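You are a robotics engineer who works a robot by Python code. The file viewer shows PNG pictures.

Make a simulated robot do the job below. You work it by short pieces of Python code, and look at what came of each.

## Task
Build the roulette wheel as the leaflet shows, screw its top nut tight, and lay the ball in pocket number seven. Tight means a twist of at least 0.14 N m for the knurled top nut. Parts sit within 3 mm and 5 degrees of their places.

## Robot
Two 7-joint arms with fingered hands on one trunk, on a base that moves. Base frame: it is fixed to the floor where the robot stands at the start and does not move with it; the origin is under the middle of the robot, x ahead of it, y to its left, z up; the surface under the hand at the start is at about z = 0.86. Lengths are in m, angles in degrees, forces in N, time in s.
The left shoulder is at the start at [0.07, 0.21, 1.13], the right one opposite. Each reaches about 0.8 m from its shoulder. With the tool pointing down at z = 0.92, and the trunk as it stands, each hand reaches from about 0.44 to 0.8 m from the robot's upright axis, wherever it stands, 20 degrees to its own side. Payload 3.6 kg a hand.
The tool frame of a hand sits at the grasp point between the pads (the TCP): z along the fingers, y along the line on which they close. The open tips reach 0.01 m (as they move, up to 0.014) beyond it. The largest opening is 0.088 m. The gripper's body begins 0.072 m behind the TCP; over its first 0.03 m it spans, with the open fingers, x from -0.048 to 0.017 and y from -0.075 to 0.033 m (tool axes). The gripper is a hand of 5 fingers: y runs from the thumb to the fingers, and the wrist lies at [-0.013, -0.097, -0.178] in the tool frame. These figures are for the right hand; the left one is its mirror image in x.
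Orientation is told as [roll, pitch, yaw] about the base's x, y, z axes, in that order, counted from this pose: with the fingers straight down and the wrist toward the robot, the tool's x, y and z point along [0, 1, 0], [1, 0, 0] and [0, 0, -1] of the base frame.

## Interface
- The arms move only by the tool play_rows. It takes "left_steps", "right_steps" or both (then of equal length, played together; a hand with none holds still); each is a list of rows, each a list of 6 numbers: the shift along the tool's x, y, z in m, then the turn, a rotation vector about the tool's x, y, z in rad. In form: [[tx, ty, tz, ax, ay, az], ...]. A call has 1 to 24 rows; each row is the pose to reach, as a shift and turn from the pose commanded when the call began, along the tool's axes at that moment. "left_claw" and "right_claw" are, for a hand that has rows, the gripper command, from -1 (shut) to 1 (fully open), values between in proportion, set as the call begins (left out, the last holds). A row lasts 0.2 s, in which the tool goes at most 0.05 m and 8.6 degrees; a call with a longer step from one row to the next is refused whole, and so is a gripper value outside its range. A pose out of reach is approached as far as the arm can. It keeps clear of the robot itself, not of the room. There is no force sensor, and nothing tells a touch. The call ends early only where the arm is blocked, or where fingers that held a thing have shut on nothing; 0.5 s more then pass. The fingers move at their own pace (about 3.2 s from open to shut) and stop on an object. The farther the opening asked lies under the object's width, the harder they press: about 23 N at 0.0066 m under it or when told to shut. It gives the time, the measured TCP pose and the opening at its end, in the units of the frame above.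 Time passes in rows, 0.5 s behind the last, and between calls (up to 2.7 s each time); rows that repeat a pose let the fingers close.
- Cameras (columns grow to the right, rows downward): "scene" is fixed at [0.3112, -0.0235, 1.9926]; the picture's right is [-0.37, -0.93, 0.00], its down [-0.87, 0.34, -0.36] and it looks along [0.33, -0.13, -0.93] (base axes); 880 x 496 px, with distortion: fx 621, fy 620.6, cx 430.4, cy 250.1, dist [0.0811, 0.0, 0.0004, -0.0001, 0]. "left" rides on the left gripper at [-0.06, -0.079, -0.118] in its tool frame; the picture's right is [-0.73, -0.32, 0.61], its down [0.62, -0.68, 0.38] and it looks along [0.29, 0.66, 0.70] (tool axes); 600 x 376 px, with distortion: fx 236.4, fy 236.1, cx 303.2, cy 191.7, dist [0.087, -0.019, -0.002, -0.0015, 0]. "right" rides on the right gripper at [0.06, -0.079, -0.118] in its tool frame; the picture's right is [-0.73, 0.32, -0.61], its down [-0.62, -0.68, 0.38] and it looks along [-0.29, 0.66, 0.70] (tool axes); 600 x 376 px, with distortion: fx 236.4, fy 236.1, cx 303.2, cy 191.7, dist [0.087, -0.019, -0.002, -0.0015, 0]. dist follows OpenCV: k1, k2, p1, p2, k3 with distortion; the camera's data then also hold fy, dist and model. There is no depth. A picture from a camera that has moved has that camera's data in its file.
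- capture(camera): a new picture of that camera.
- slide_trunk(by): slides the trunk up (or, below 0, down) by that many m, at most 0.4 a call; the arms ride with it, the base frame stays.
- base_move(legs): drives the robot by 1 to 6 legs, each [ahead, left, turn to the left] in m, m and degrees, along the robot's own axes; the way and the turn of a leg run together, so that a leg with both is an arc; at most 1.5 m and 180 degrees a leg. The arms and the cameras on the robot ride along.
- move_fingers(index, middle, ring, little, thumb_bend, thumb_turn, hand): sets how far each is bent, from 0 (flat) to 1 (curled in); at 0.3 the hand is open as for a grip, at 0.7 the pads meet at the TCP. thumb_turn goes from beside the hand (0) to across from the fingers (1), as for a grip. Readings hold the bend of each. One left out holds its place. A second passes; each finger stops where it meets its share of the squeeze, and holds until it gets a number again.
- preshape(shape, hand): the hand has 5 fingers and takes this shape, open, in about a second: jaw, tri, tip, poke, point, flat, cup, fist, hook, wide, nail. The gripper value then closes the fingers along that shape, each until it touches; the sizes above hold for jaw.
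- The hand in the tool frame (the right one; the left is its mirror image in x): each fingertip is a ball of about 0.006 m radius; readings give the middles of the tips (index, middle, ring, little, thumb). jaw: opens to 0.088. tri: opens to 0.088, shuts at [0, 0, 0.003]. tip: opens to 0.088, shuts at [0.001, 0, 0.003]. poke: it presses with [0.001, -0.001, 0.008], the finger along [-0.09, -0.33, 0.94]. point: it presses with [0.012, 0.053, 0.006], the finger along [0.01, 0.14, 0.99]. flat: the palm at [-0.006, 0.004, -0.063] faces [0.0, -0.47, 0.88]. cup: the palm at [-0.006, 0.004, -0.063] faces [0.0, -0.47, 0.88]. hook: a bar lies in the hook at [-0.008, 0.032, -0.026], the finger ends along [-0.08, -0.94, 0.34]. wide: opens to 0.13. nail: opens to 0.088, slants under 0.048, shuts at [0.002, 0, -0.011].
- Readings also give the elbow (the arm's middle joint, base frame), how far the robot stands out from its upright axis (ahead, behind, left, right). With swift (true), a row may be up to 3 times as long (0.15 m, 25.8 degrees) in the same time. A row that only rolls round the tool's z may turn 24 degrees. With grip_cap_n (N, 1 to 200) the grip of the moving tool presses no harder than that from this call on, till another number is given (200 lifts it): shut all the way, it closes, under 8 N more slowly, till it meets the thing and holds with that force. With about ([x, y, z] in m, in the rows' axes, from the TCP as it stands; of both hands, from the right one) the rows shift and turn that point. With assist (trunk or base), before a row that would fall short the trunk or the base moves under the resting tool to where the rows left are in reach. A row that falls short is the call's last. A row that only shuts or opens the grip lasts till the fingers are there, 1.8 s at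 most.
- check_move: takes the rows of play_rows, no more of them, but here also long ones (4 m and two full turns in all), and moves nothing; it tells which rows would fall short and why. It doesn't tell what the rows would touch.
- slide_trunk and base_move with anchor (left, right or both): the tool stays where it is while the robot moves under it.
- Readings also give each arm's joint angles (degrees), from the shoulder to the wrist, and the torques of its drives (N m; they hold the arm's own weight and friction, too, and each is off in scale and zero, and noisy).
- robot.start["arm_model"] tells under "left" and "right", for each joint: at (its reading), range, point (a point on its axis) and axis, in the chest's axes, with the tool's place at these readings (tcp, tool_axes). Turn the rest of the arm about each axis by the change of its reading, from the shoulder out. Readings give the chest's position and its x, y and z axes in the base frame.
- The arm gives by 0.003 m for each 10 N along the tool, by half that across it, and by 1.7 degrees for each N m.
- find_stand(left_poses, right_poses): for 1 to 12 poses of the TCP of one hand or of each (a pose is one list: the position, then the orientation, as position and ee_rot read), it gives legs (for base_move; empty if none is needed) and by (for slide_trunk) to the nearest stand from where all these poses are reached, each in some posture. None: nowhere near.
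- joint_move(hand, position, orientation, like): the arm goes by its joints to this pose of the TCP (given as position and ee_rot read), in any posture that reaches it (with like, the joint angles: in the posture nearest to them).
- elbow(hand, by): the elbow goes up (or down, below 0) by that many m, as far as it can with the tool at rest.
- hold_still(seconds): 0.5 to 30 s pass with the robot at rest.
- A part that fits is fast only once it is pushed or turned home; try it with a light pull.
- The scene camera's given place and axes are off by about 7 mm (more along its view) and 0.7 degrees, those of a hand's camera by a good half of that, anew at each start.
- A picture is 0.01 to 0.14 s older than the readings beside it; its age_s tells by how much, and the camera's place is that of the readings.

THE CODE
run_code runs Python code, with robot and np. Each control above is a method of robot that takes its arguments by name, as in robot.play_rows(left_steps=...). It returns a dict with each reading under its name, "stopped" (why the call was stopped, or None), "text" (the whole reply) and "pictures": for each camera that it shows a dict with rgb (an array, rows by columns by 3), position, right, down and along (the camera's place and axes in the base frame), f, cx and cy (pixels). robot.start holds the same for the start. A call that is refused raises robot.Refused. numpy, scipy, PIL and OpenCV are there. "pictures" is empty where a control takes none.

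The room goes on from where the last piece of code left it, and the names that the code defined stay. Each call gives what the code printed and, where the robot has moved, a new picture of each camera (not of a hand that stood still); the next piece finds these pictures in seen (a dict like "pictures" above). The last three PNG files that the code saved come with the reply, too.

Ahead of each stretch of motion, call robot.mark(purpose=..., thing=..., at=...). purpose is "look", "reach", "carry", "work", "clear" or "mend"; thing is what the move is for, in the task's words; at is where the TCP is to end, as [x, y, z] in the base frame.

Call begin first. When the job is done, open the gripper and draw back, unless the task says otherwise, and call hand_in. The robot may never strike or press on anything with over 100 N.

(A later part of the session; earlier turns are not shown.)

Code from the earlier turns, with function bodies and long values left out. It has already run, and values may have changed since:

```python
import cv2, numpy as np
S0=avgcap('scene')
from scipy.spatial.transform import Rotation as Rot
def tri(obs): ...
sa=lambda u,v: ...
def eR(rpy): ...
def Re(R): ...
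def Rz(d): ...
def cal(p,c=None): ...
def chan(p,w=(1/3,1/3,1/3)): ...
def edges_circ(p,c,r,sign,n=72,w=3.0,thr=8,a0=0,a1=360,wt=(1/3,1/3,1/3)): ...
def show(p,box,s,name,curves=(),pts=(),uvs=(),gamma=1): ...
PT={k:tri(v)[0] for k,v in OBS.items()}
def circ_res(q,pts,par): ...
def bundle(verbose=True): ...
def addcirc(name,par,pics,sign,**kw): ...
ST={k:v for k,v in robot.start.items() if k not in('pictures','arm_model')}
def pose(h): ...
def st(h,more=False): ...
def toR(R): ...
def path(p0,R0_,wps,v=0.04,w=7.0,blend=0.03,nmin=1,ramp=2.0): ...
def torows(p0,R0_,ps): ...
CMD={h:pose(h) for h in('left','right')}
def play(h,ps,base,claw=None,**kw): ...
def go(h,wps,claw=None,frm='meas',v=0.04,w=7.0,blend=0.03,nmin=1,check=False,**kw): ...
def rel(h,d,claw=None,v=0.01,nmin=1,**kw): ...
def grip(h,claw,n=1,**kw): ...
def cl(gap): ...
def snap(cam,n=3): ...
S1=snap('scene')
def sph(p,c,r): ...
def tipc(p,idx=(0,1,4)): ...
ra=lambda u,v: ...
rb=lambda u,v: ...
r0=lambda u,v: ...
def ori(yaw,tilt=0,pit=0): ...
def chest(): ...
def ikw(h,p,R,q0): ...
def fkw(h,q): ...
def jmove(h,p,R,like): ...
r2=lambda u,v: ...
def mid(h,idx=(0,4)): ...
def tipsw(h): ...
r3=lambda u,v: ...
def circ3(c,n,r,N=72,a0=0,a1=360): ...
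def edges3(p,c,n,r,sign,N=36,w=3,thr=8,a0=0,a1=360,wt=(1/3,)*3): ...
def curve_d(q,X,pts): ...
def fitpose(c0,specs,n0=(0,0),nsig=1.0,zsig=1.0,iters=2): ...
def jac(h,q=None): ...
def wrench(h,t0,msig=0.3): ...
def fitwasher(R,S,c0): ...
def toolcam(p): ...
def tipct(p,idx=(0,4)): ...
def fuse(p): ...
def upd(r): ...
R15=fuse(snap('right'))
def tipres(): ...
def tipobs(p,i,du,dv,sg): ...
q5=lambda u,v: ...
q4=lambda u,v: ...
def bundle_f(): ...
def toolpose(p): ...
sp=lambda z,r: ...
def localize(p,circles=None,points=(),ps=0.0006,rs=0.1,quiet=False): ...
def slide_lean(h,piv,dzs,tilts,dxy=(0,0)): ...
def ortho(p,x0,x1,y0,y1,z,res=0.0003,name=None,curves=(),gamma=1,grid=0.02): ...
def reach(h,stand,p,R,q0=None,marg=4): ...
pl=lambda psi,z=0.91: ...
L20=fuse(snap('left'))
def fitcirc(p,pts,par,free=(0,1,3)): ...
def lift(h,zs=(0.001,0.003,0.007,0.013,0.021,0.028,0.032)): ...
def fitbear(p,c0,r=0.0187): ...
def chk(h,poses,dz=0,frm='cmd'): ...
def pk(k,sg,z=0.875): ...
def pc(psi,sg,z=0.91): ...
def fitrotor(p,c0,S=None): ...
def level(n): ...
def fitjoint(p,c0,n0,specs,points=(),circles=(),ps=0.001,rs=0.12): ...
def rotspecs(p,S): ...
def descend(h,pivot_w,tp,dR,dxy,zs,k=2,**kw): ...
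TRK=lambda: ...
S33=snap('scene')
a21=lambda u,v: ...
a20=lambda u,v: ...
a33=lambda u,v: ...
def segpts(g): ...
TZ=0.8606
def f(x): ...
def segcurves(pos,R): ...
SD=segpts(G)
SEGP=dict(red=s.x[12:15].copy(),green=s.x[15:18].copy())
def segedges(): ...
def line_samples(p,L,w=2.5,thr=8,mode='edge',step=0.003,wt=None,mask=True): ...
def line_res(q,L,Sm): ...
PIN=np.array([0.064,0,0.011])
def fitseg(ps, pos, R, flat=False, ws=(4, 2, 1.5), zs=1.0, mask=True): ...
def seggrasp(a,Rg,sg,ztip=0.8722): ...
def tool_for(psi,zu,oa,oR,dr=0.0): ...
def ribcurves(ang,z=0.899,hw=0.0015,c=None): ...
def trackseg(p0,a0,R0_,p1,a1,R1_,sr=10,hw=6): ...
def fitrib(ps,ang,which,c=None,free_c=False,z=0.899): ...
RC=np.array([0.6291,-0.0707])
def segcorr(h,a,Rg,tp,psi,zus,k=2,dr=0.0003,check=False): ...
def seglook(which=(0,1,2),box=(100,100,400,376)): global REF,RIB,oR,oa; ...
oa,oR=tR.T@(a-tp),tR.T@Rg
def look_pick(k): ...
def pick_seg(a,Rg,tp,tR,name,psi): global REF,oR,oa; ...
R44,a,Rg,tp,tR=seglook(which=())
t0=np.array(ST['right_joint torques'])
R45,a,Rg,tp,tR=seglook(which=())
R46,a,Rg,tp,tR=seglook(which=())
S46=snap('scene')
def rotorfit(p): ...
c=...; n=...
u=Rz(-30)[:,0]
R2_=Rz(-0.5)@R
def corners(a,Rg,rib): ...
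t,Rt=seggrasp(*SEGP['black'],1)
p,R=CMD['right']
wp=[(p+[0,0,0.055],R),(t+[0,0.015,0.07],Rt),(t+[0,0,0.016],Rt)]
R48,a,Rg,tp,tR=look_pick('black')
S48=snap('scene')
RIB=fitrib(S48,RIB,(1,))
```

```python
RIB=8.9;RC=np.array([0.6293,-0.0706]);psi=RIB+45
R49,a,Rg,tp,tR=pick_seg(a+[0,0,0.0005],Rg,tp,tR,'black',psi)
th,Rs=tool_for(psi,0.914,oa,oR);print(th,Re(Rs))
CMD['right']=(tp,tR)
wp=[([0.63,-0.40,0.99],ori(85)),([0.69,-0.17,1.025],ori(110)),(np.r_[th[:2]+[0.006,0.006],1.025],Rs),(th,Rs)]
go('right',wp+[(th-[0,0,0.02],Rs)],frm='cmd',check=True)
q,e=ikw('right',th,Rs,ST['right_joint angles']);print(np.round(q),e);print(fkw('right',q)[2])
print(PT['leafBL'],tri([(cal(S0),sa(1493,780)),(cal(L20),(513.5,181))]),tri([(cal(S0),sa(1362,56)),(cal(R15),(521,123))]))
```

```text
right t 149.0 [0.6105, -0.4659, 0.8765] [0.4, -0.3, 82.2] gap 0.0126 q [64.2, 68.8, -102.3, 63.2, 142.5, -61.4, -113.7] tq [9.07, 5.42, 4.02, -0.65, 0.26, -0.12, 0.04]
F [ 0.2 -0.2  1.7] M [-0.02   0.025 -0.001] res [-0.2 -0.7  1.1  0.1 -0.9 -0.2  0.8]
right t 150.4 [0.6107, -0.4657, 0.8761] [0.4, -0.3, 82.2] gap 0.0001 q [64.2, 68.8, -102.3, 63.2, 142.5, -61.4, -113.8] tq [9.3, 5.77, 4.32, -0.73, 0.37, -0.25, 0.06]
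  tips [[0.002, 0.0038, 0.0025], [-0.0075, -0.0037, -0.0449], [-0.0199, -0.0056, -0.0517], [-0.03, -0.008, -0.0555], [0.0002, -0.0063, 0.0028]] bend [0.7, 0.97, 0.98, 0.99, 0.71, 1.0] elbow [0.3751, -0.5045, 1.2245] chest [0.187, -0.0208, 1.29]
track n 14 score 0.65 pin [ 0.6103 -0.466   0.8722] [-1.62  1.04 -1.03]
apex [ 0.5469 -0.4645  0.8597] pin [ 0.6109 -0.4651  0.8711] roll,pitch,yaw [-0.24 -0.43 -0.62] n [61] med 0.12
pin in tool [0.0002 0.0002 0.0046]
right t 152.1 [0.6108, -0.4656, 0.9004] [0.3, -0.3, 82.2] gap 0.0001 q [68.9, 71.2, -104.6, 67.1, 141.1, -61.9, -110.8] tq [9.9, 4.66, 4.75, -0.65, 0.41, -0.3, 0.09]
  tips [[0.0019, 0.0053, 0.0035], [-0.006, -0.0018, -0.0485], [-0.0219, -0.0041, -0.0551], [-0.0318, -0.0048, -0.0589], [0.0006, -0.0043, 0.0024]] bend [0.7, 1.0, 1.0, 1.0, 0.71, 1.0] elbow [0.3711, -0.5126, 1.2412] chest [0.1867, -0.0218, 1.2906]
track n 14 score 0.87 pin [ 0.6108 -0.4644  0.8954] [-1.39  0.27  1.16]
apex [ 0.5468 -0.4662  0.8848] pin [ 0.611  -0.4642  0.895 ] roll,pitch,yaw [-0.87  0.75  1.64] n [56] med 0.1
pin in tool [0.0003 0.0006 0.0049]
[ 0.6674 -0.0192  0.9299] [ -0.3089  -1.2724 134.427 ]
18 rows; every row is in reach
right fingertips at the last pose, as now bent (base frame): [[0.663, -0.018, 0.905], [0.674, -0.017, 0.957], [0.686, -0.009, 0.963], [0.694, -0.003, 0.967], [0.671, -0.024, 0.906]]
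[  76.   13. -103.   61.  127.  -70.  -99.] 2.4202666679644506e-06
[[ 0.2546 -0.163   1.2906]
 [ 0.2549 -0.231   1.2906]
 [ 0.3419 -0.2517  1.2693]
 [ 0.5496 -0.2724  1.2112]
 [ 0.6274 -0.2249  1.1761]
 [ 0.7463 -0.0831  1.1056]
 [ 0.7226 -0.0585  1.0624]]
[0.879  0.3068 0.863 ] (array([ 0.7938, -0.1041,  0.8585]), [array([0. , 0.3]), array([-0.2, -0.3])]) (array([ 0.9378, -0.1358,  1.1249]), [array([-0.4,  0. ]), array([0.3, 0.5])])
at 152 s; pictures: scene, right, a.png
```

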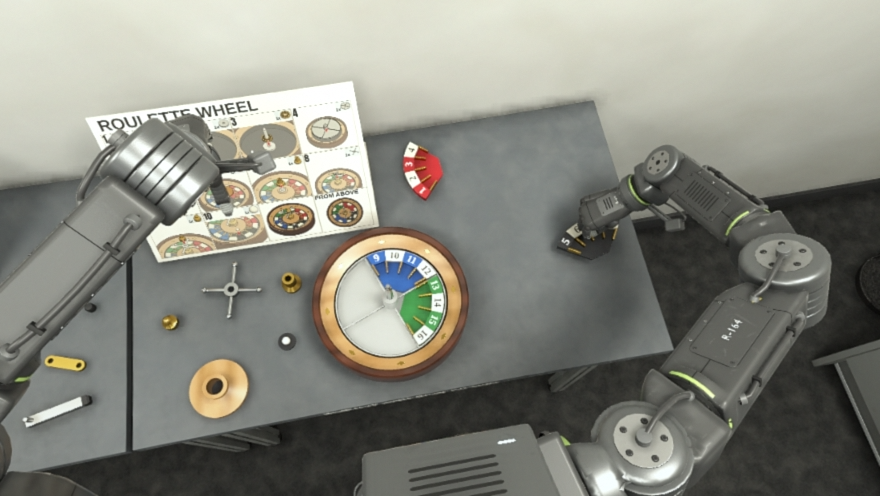

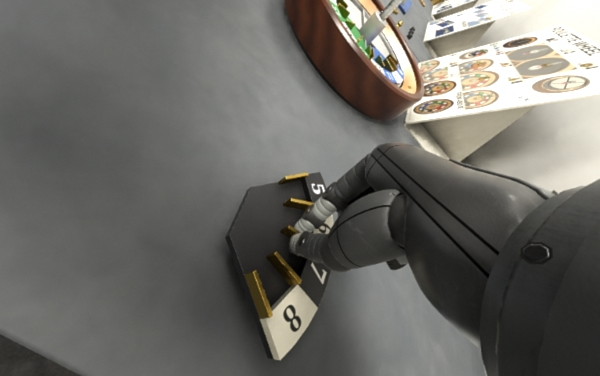

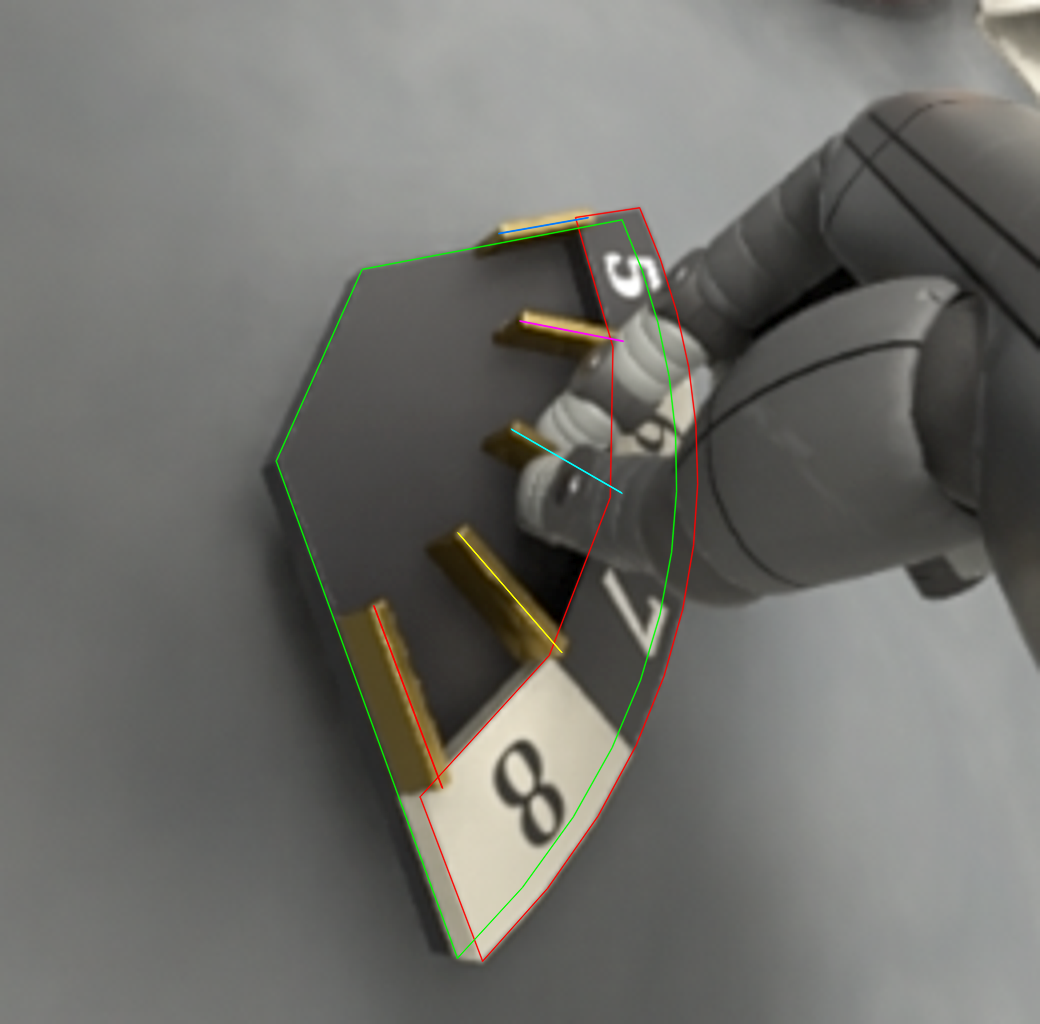

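```python
print([ (np.round(p,4), np.round(Re(R),1)) for p,R in wp])
robot.mark(purpose="carry", thing="black segment", at=[float(x) for x in th])
go('right',wp,frm='cmd',v=0.028,w=7,blend=0.025)
st('right')
Rn,a,Rg,tp,tR=seglook(which=())
```

```text
[(array([ 0.63, -0.4 ,  0.99]), array([ 0.,  0., 85.])), (array([ 0.69 , -0.17 ,  1.025]), array([  0.,   0., 110.])), (array([ 0.6734, -0.0132,  1.025 ]), array([ -0.3,  -1.3, 134.4])), (array([ 0.6674, -0.0192,  0.9299]), array([ -0.3,  -1.3, 134.4]))]
right t 158.0 [0.669, -0.02, 0.9273] [-0.4, -1.0, 134.5] gap 0.0002 q [75.6, 14.4, -102.2, 62.2, 125.0, -69.9, -98.5] tq [15.91, -0.02, 5.33, 0.33, 0.47, -0.11, 0.09]
right t 158.0 [0.669, -0.02, 0.9273] [-0.4, -1.0, 134.5] gap 0.0002 q [75.6, 14.4, -102.2, 62.2, 125.0, -69.9, -98.5] tq [15.91, -0.02, 5.33, 0.33, 0.47, -0.11, 0.09]
own [-0.03 -0.92  0.14] [0.   0.02 0.01] sd [0.35 0.41 0.18] n [46] med 0.08
track n 14 score 0.67 pin [ 0.668  -0.0213  0.9218] [ 0.79 -0.34 47.9 ]
apex [ 0.6251 -0.0692  0.9106] pin [ 0.6681 -0.0221  0.923 ] roll,pitch,yaw [ 0.04 -1.19 47.6 ] n [49] med 0.07
pin in tool [0.0008 0.0003 0.0048] tcp [ 0.6688 -0.0219  0.9278]
at 158 s; pictures: scene, right, a.png
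```

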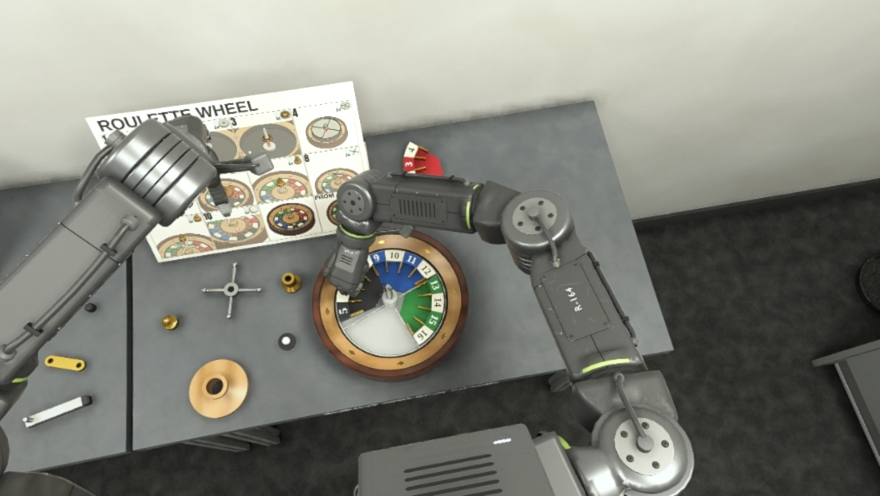

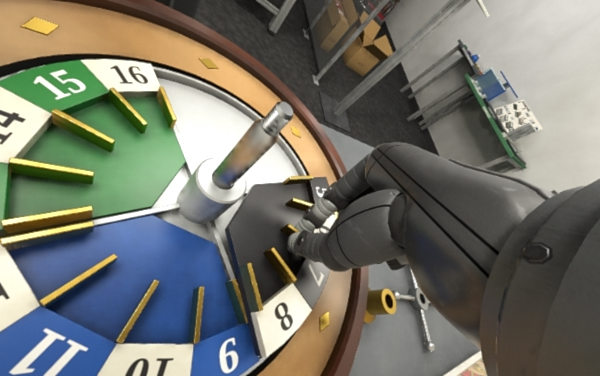

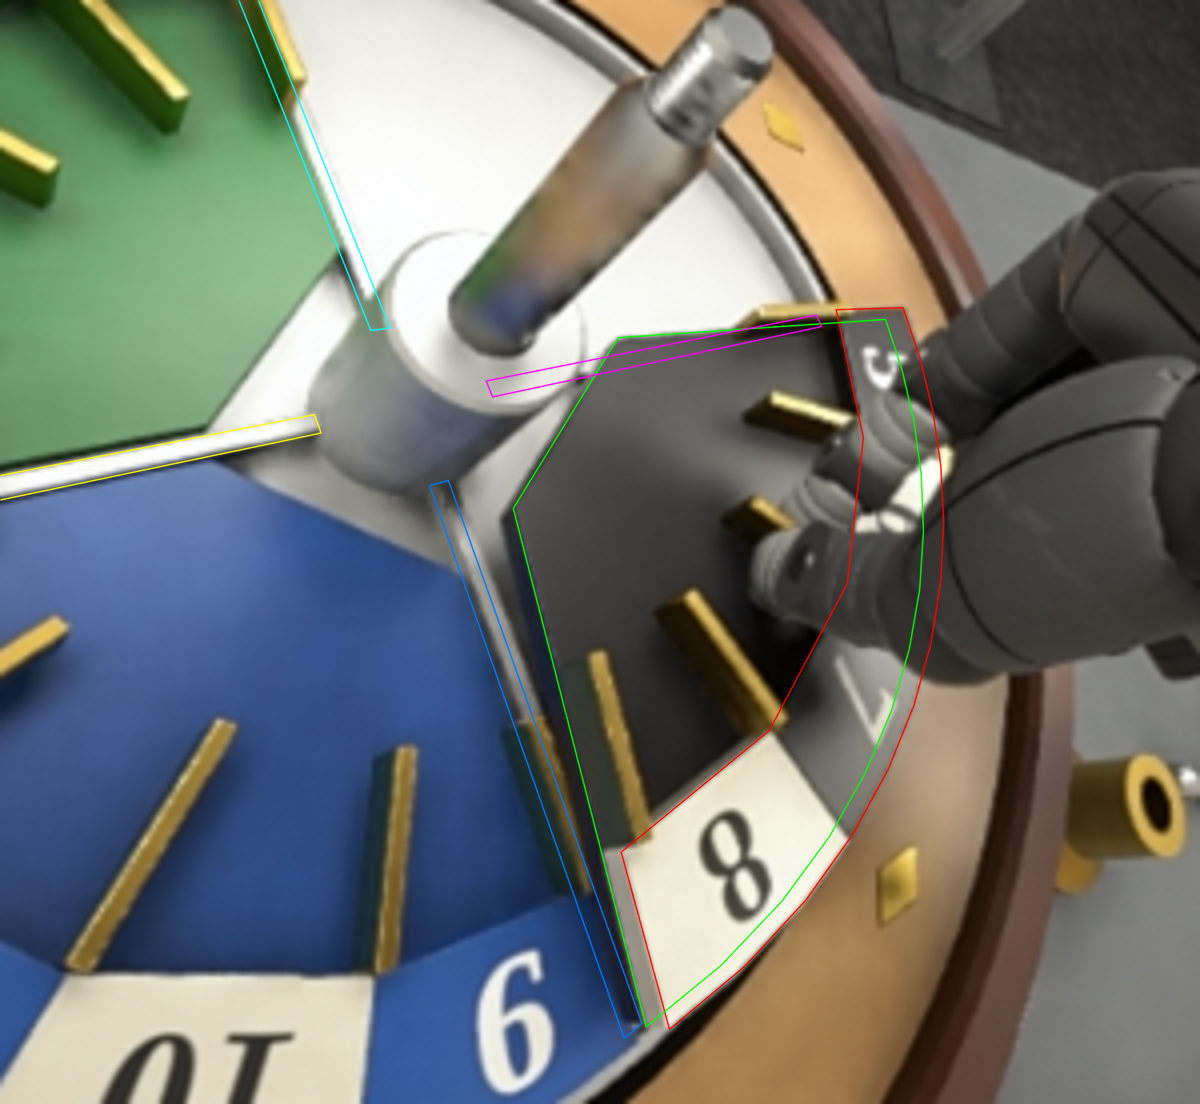

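```python
print(psi)
segcorr('right',a,Rg,tp,psi,(0.912,0.911,0.909,0.9055,0.9035),dr=0.0008)
Rn,a,Rg,tp,tR=seglook(which=())
print(corners(a,Rg,RIB))
```

```text
53.9
dxy mm [-0.6   3.87] rot [-0.95  0.72  6.3 ]
right t 159.3 [0.6663, -0.0148, 0.9194] [0.8, -1.0, 140.7] gap 0.0002 q [74.4, 9.6, -102.0, 55.3, 124.3, -75.7, -104.2] tq [16.0, -1.14, 4.87, 0.11, 0.49, -0.09, 0.04]
own [ 1.07 -1.28  0.17] [ 0.02 -0.    0.  ] sd [0.34 0.44 0.19] n [47] med 0.1
track n 13 score 0.81 pin [ 0.6667 -0.0164  0.915 ] [ 0.25 -0.36 54.61]
apex [ 0.6298 -0.0687  0.9039] pin [ 0.6668 -0.0164  0.9149] roll,pitch,yaw [ 0.11  0.02 54.68] n [52] med 0.11
pin in tool [0.0006 0.0003 0.0049] tcp [ 0.6675 -0.0162  0.9198]
c0 [ 2.4 29.6  8.9] 29.7 | c4 [28.5  4.2  8.9] 28.8 | o0 [ 1.5 97.3  9. ] 97.3 | o1 [35.9 90.7  8.9] 97.5 | o2 [67.4 70.3  8.9] 97.4 | o3 [88.6 39.3  8.8] 97.0 | o4 [96.2  5.2  8.8] 96.4 | 
None
at 159 s; pictures: scene, right, a.png
```

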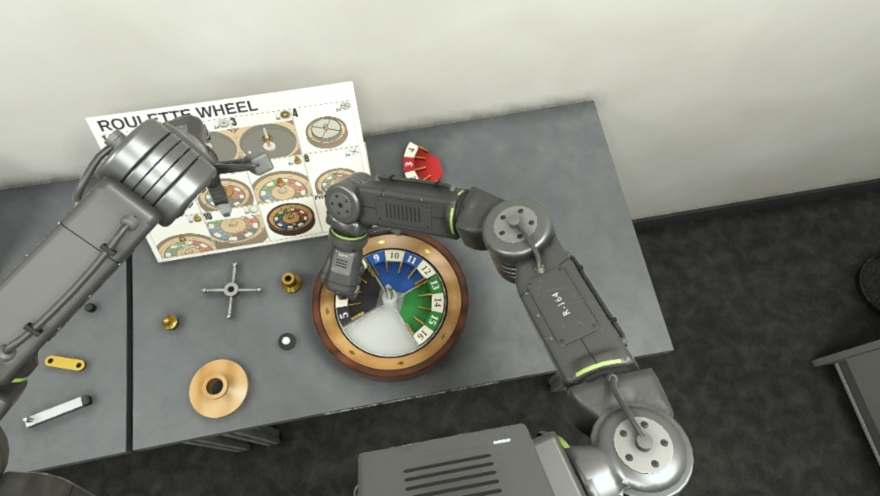

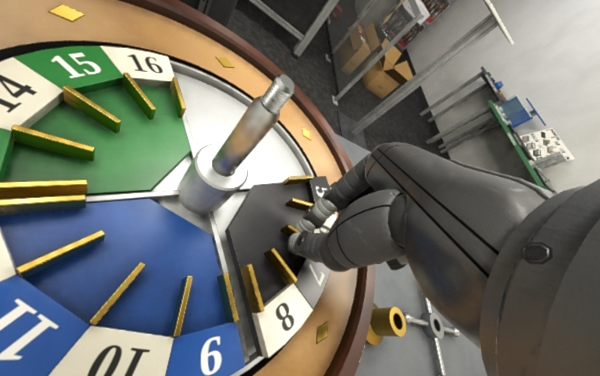

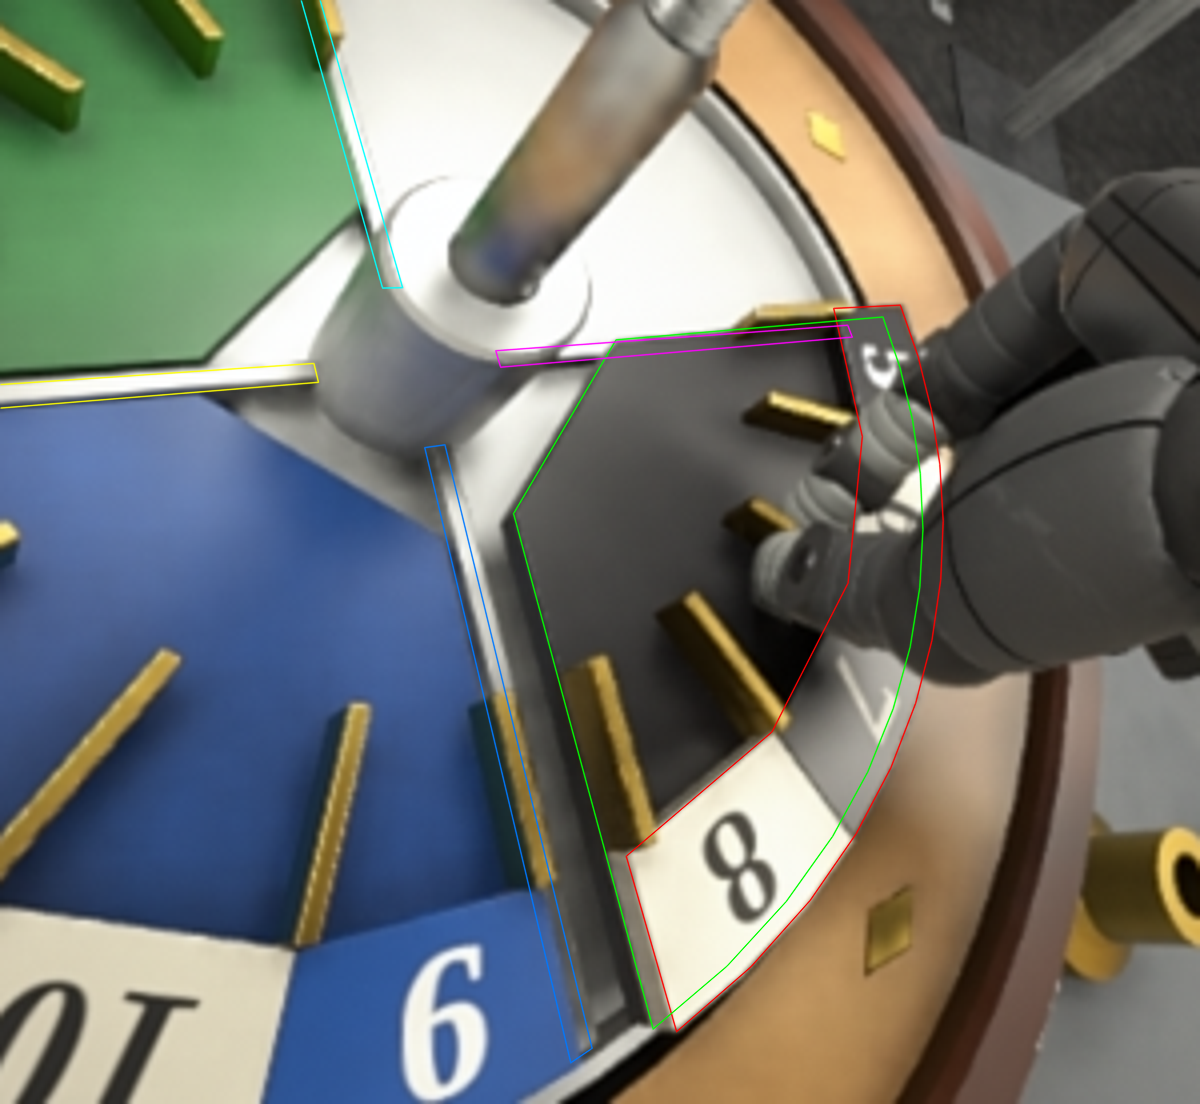

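```python
import inspect
for d in (-45,-135):
    try:
        r=fitseg(Rn,np.r_[RC,0.8953],Rz(RIB+d),flat=True,zs=1e-5,ws=(1.5,1.2))
    except Exception as e: print(e)
```

```text
apex [ 0.6284 -0.0724  0.8953] pin [ 0.6808 -0.1092  0.9063] roll,pitch,yaw [ -0.     0.   -35.13] n [24] med 0.25
apex [ 0.6285 -0.07    0.8953] pin [ 0.5909 -0.1217  0.9063] roll,pitch,yaw [  -0.      0.   -126.08] n [73] med 0.18
at 159 s; pictures: none, as the robot has not moved
```

```python
tq0=np.array(ST['right']['torques']) if 'right' in ST and isinstance(ST['right'],dict) else None
```

```text
at 159 s; pictures: none, as the robot has not moved
```

```python
tq0=np.array(ST['right_joint torques'])
segcorr('right',a,Rg,tp,psi,(0.902,0.900,0.898,0.8955,0.8943),k=1,dr=0.0008)
wrench('right',tq0)
Rn,a,Rg,tp,tR=seglook(which=())
corners(a,Rg,RIB)
```

```text
dxy mm [ 0.65 -1.79] rot [-0.05 -0.1  -0.78]
right t 160.4 [0.6667, -0.0173, 0.9111] [0.9, -1.1, 139.6] gap 0.0002 q [73.3, 9.6, -101.9, 54.3, 124.0, -75.1, -104.5] tq [14.57, 0.05, 3.97, 0.04, 0.19, -0.13, 0.08]
F [1.7 2.  2.3] M [-0.191  0.242  0.204] res [ 0.4 -1.1 -0.7 -1.   0.3 -0.2 -0.1]
own [ 0.52 -0.82 -0.14] [ 0.01 -0.07  0.  ] sd [0.35 0.4  0.18] n [52] med 0.08
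track n 13 score 0.66 pin [ 0.6677 -0.019   0.9067] [-0.93  1.15 54.25]
apex [ 0.6302 -0.0727  0.8991] pin [ 0.6677 -0.0206  0.9088] roll,pitch,yaw [-2.2   1.11 53.84] n [62] med 0.24
pin in tool [ 0.0017 -0.001   0.0021] tcp [ 0.6681 -0.0186  0.9109]
c0 [ 2.6 25.5  3. ] 25.6 | c4 [28.2 -0.2  4.4] 28.2 | o0 [ 2.7 93.2  0.2] 93.2 | o1 [36.9 86.1  1. ] 93.6 | o2 [68.1 65.3  2.2] 94.3 | o3 [88.9 34.   3.8] 95.2 | o4 [96.  -0.2  5.3] 96.0 |
at 160 s; pictures: scene, right, a.png
```

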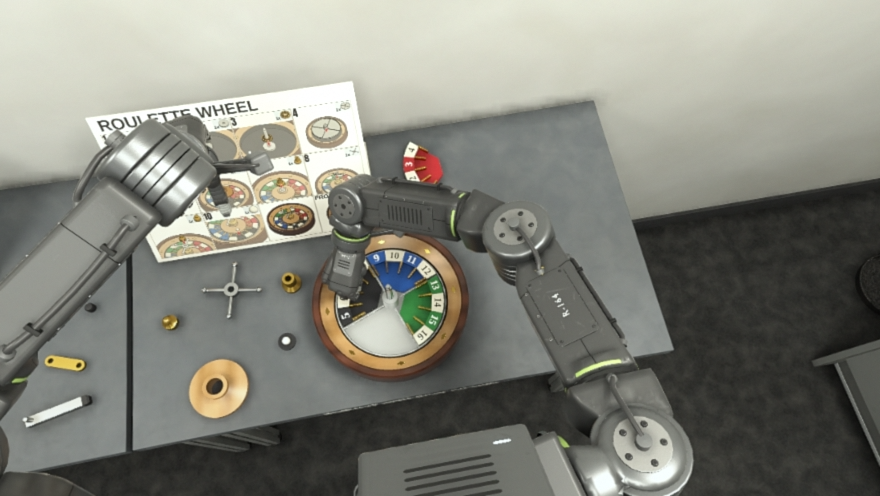

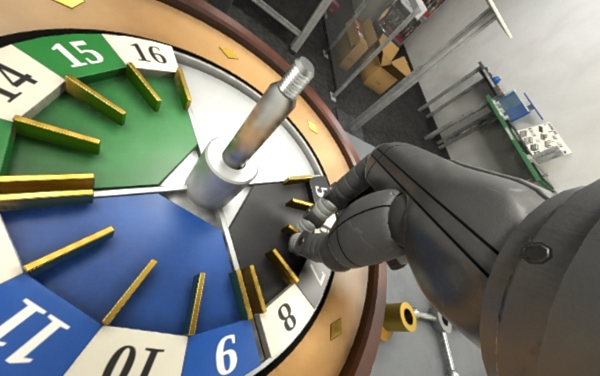

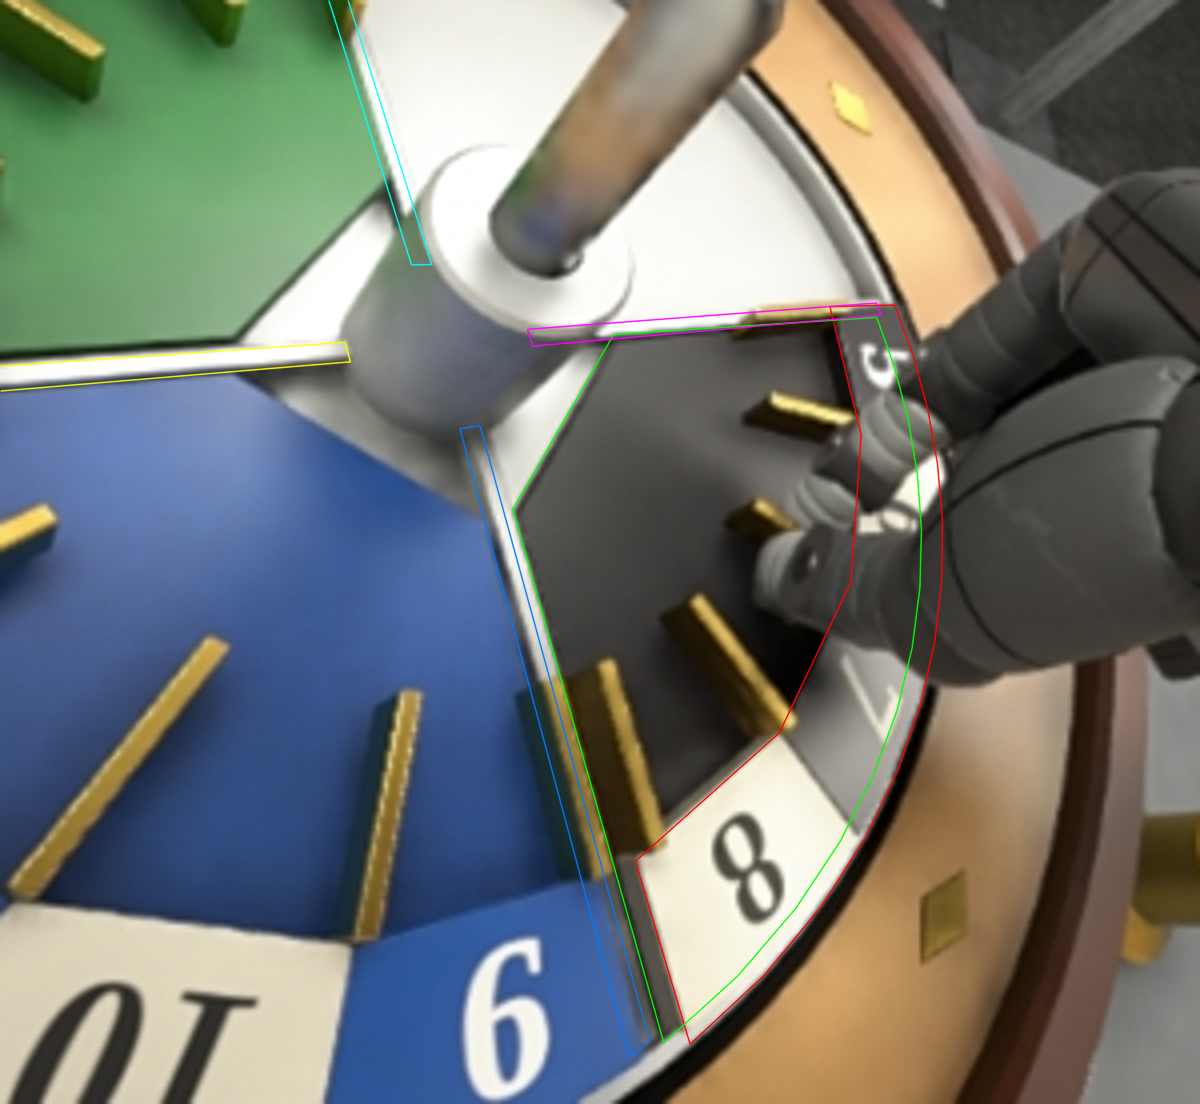

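```python
Rt=Rot.from_euler('xyz',[-0.93,1.15,54.25],degrees=True).as_matrix()
at=np.array([0.6677,-0.019,0.9067])-Rt@PIN
corners(at,Rt,RIB)
show(Rn,(210,160,370,376),6,'a.png')
show(Rn,(210,160,370,376),6,'b.png',segcurves(np.r_[RC,0.8953],Rz(psi))[:2])
Sn=snap('scene');show(Sn,(310,230,470,380),6,'c.png',segcurves(np.r_[RC,0.8953],Rz(psi))[:2])
```

```text
c0 [ 2.7 26.9  1.3] 27.1 | c4 [28.6  1.4  1.9] 28.6 | o0 [ 2.3 94.7 -0.5] 94.7 | o1 [36.6 87.8 -0.4] 95.1 | o2 [68.  67.2  0.1] 95.6 | o3 [89.  36.   0.8] 96.0 | o4 [96.4  1.9  1.7] 96.4 |
at 160 s; pictures: a.png, b.png, c.png
```

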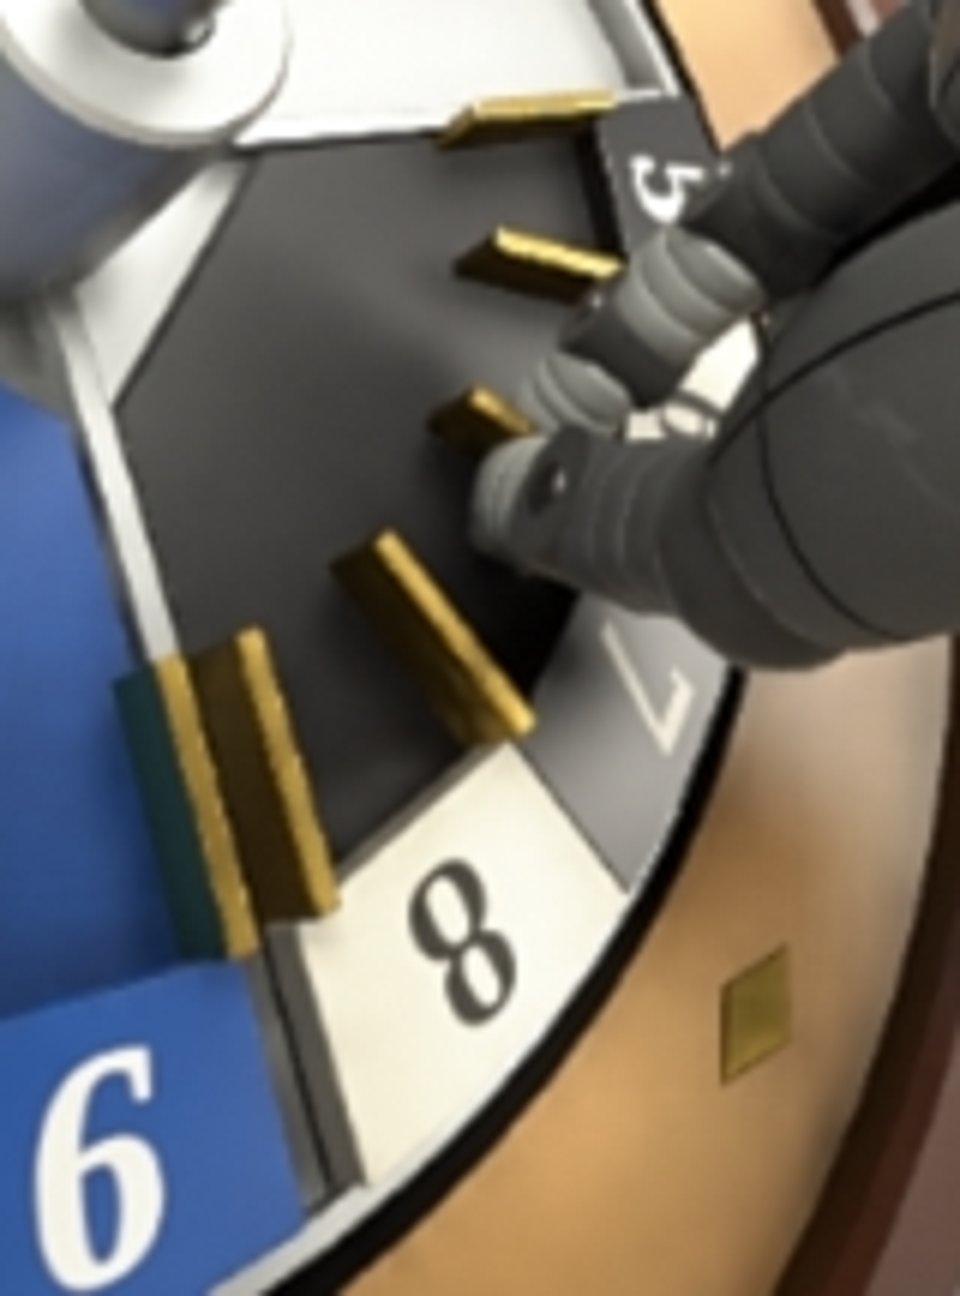

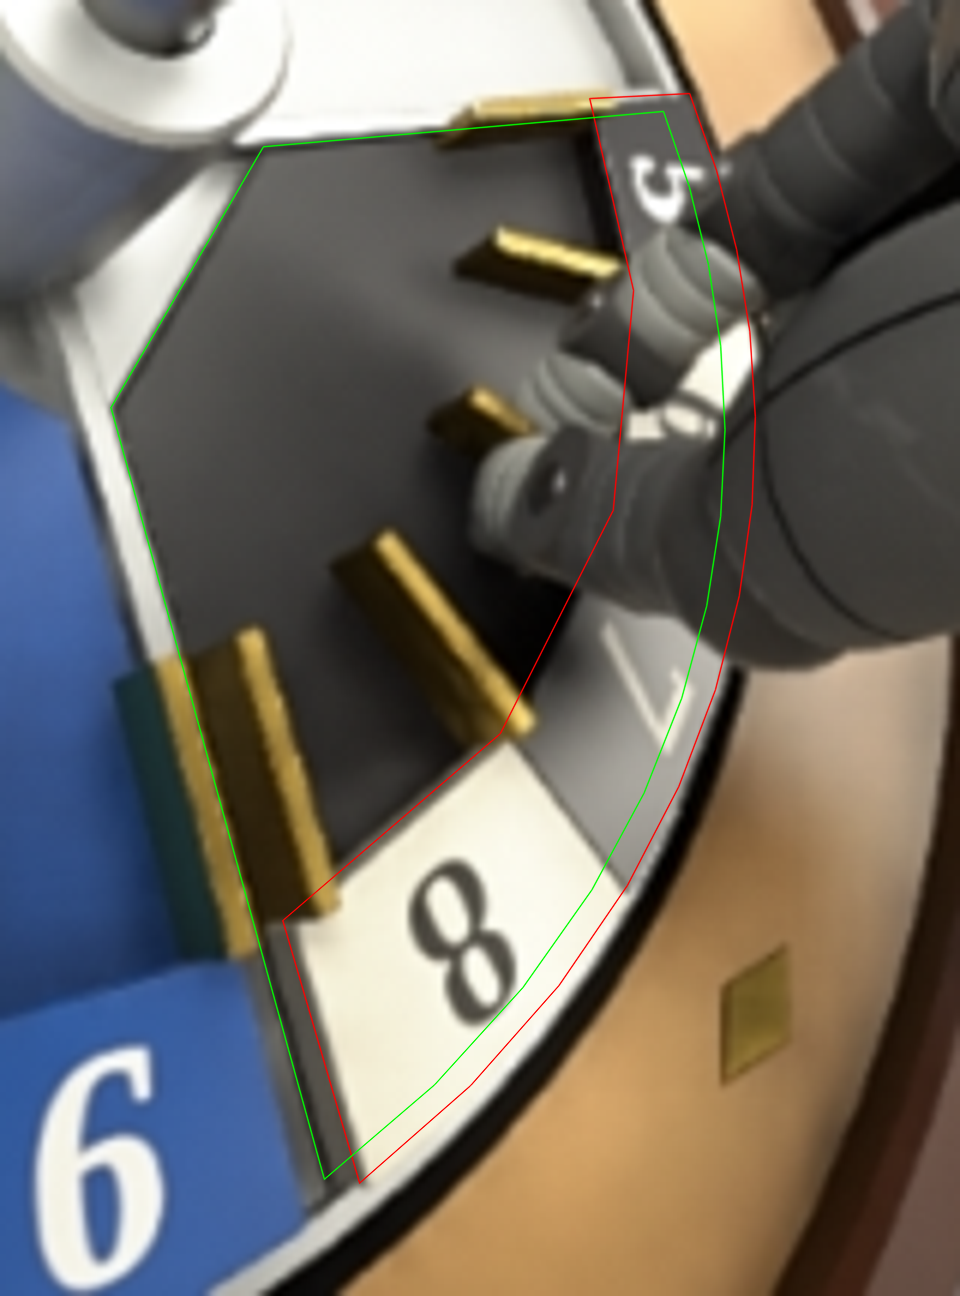

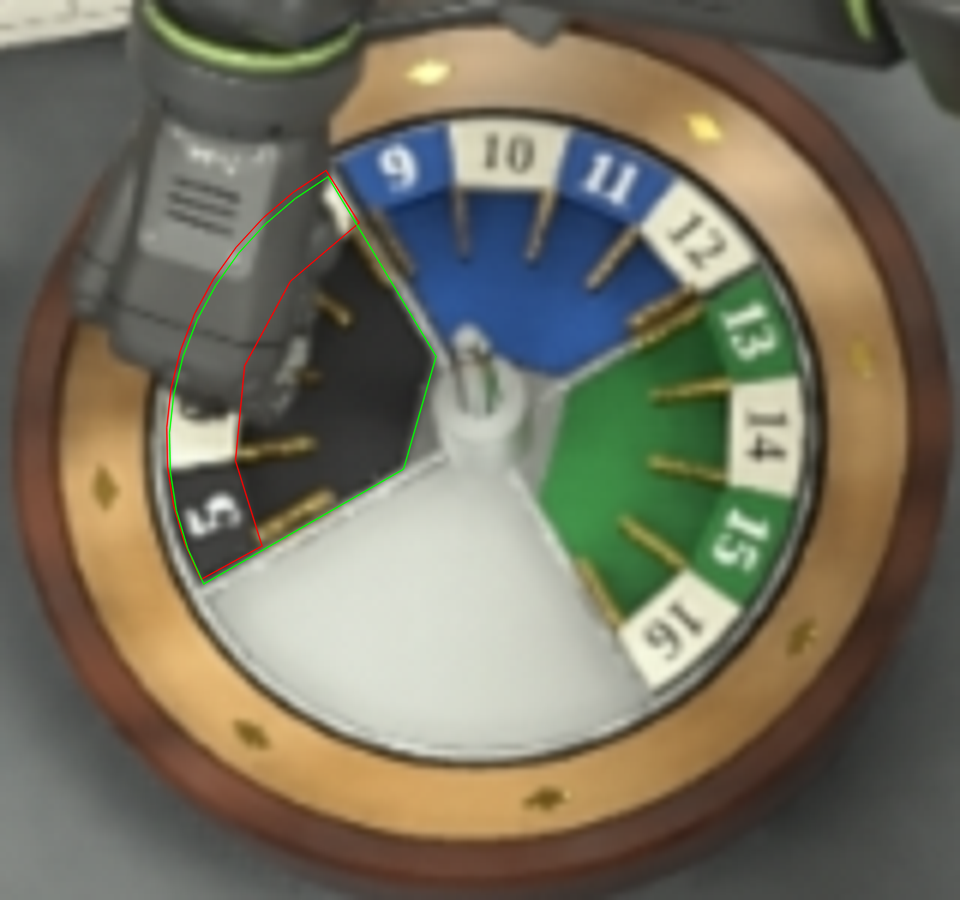

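```python
print(SEGP['red'])
if not isinstance(SEGP['red'],tuple):
    x,y,yw=SEGP['red'];SEGP['red']=(np.r_[x,y,TZ],Rz(yw))
t,Rg_=seggrasp(*SEGP['red'],-1);print(t,Re(Rg_))
```

```text
[ 0.8649 -0.288  82.0128]
[ 0.874  -0.2254  0.8752] [ 0.      0.     -7.9872]
at 160 s; pictures: none, as the robot has not moved
```

```python
p,R=CMD['right']
wp=[(p+[0,0,0.06],R),(np.array([0.675,-0.03,1.02]),ori(132)),(np.array([0.705,-0.15,1.03]),ori(95)),(np.array([0.76,-0.25,1.0]),ori(40)),(np.array([0.862,-0.232,0.935]),Rg_),(t+[0,0,0.016],Rg_)]
go('right',wp,frm='cmd',v=0.035,w=8,blend=0.025,check=True)
chk('right',wp+[(t,Rg_)])
```

```text
24 rows; every row is in reach
right fingertips at the last pose, as now bent (base frame): [[0.879, -0.226, 0.888], [0.87, -0.233, 0.94], [0.867, -0.247, 0.946], [0.864, -0.257, 0.95], [0.869, -0.225, 0.889]]
   every row is in reach
at 160 s; pictures: scene
```

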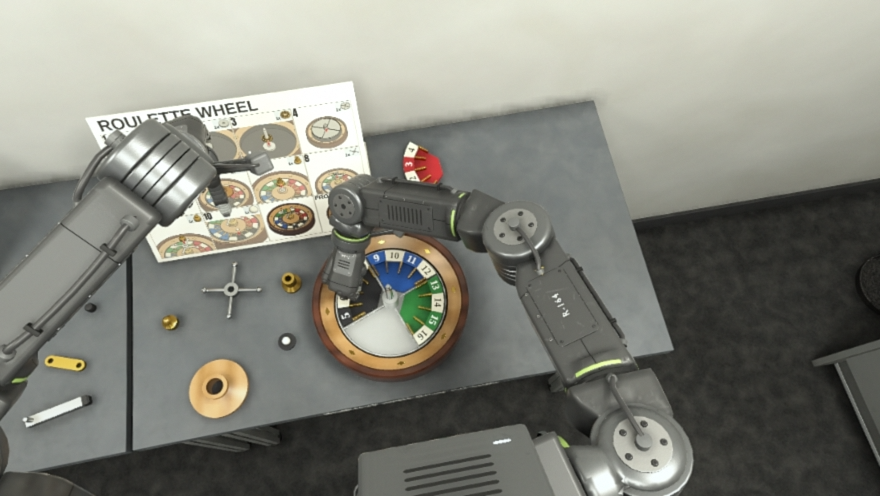

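```python
robot.mark(purpose="clear", thing="black segment", at=[float(v) for v in p+[0,0,0.02]])
grip('right',cl(0.013))
robot.mark(purpose="reach", thing="red segment", at=[float(v) for v in t])
go('right',wp,frm='cmd',v=0.035,w=8,blend=0.025)
Rn,a,Rg,tp,tR=look_pick('red')
Sn=snap('scene')
for d in (45,-45,-135): fitseg(Sn,np.r_[RC,0.8953],Rz(RIB+d),flat=True,zs=1e-5,ws=(1.5,1.2))
show(Sn,(310,230,470,380),6,'c.png',sum([segcurves(np.r_[RC,0.8953],Rz(RIB+d))[1:2] for d in (45,-45,-135)],[]))
```

```text
right t 162.0 [0.6689, -0.0181, 0.9096] [0.9, -1.1, 139.6] gap 0.0152 q [73.1, 9.4, -101.8, 53.8, 123.9, -75.2, -104.7] tq [15.39, -0.85, 4.58, -0.21, 0.39, -0.09, 0.04]
  tips [[0.0009, 0.0071, 0.0015], [-0.0066, -0.003, -0.0428], [-0.0208, -0.0044, -0.049], [-0.0297, -0.0068, -0.0546], [0.0011, -0.0058, 0.0003]] bend [0.71, 0.95, 0.97, 0.98, 0.65, 1.0] elbow [0.5488, -0.2501, 1.1923] chest [0.1881, -0.0203, 1.2917]
right t 167.5 [0.8732, -0.2262, 0.8895] [-0.2, -0.3, -8.0] gap 0.0136 q [77.2, 22.4, -115.6, 51.3, 59.5, -34.4, 66.1] tq [17.46, 1.18, 3.48, -1.33, -0.25, 0.12, 0.06]
[ 0.8739 -0.2264  0.8902] [ 0.874  -0.2254  0.8912]
apex [ 0.8641 -0.2875  0.8603] pin [ 0.873  -0.2242  0.8713] roll,pitch,yaw [ 0.   -0.   81.94] n [89] med 0.11
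pin in tool [ 0.0021 -0.0012  0.0188]
apex [ 0.6287 -0.0706  0.8953] pin [ 0.6679 -0.02    0.9063] roll,pitch,yaw [-0.   -0.   52.22] n [85] med 0.22
apex [ 0.6315 -0.0702  0.8953] pin [ 0.6823 -0.1091  0.9063] roll,pitch,yaw [  0.    -0.   -37.42] n [88] med 0.25
apex [ 0.629  -0.0705  0.8953] pin [ 0.5915 -0.1224  0.9063] roll,pitch,yaw [  -0.     -0.   -125.86] n [93] med 0.1
at 168 s; pictures: scene, right, a.png, c.png
```

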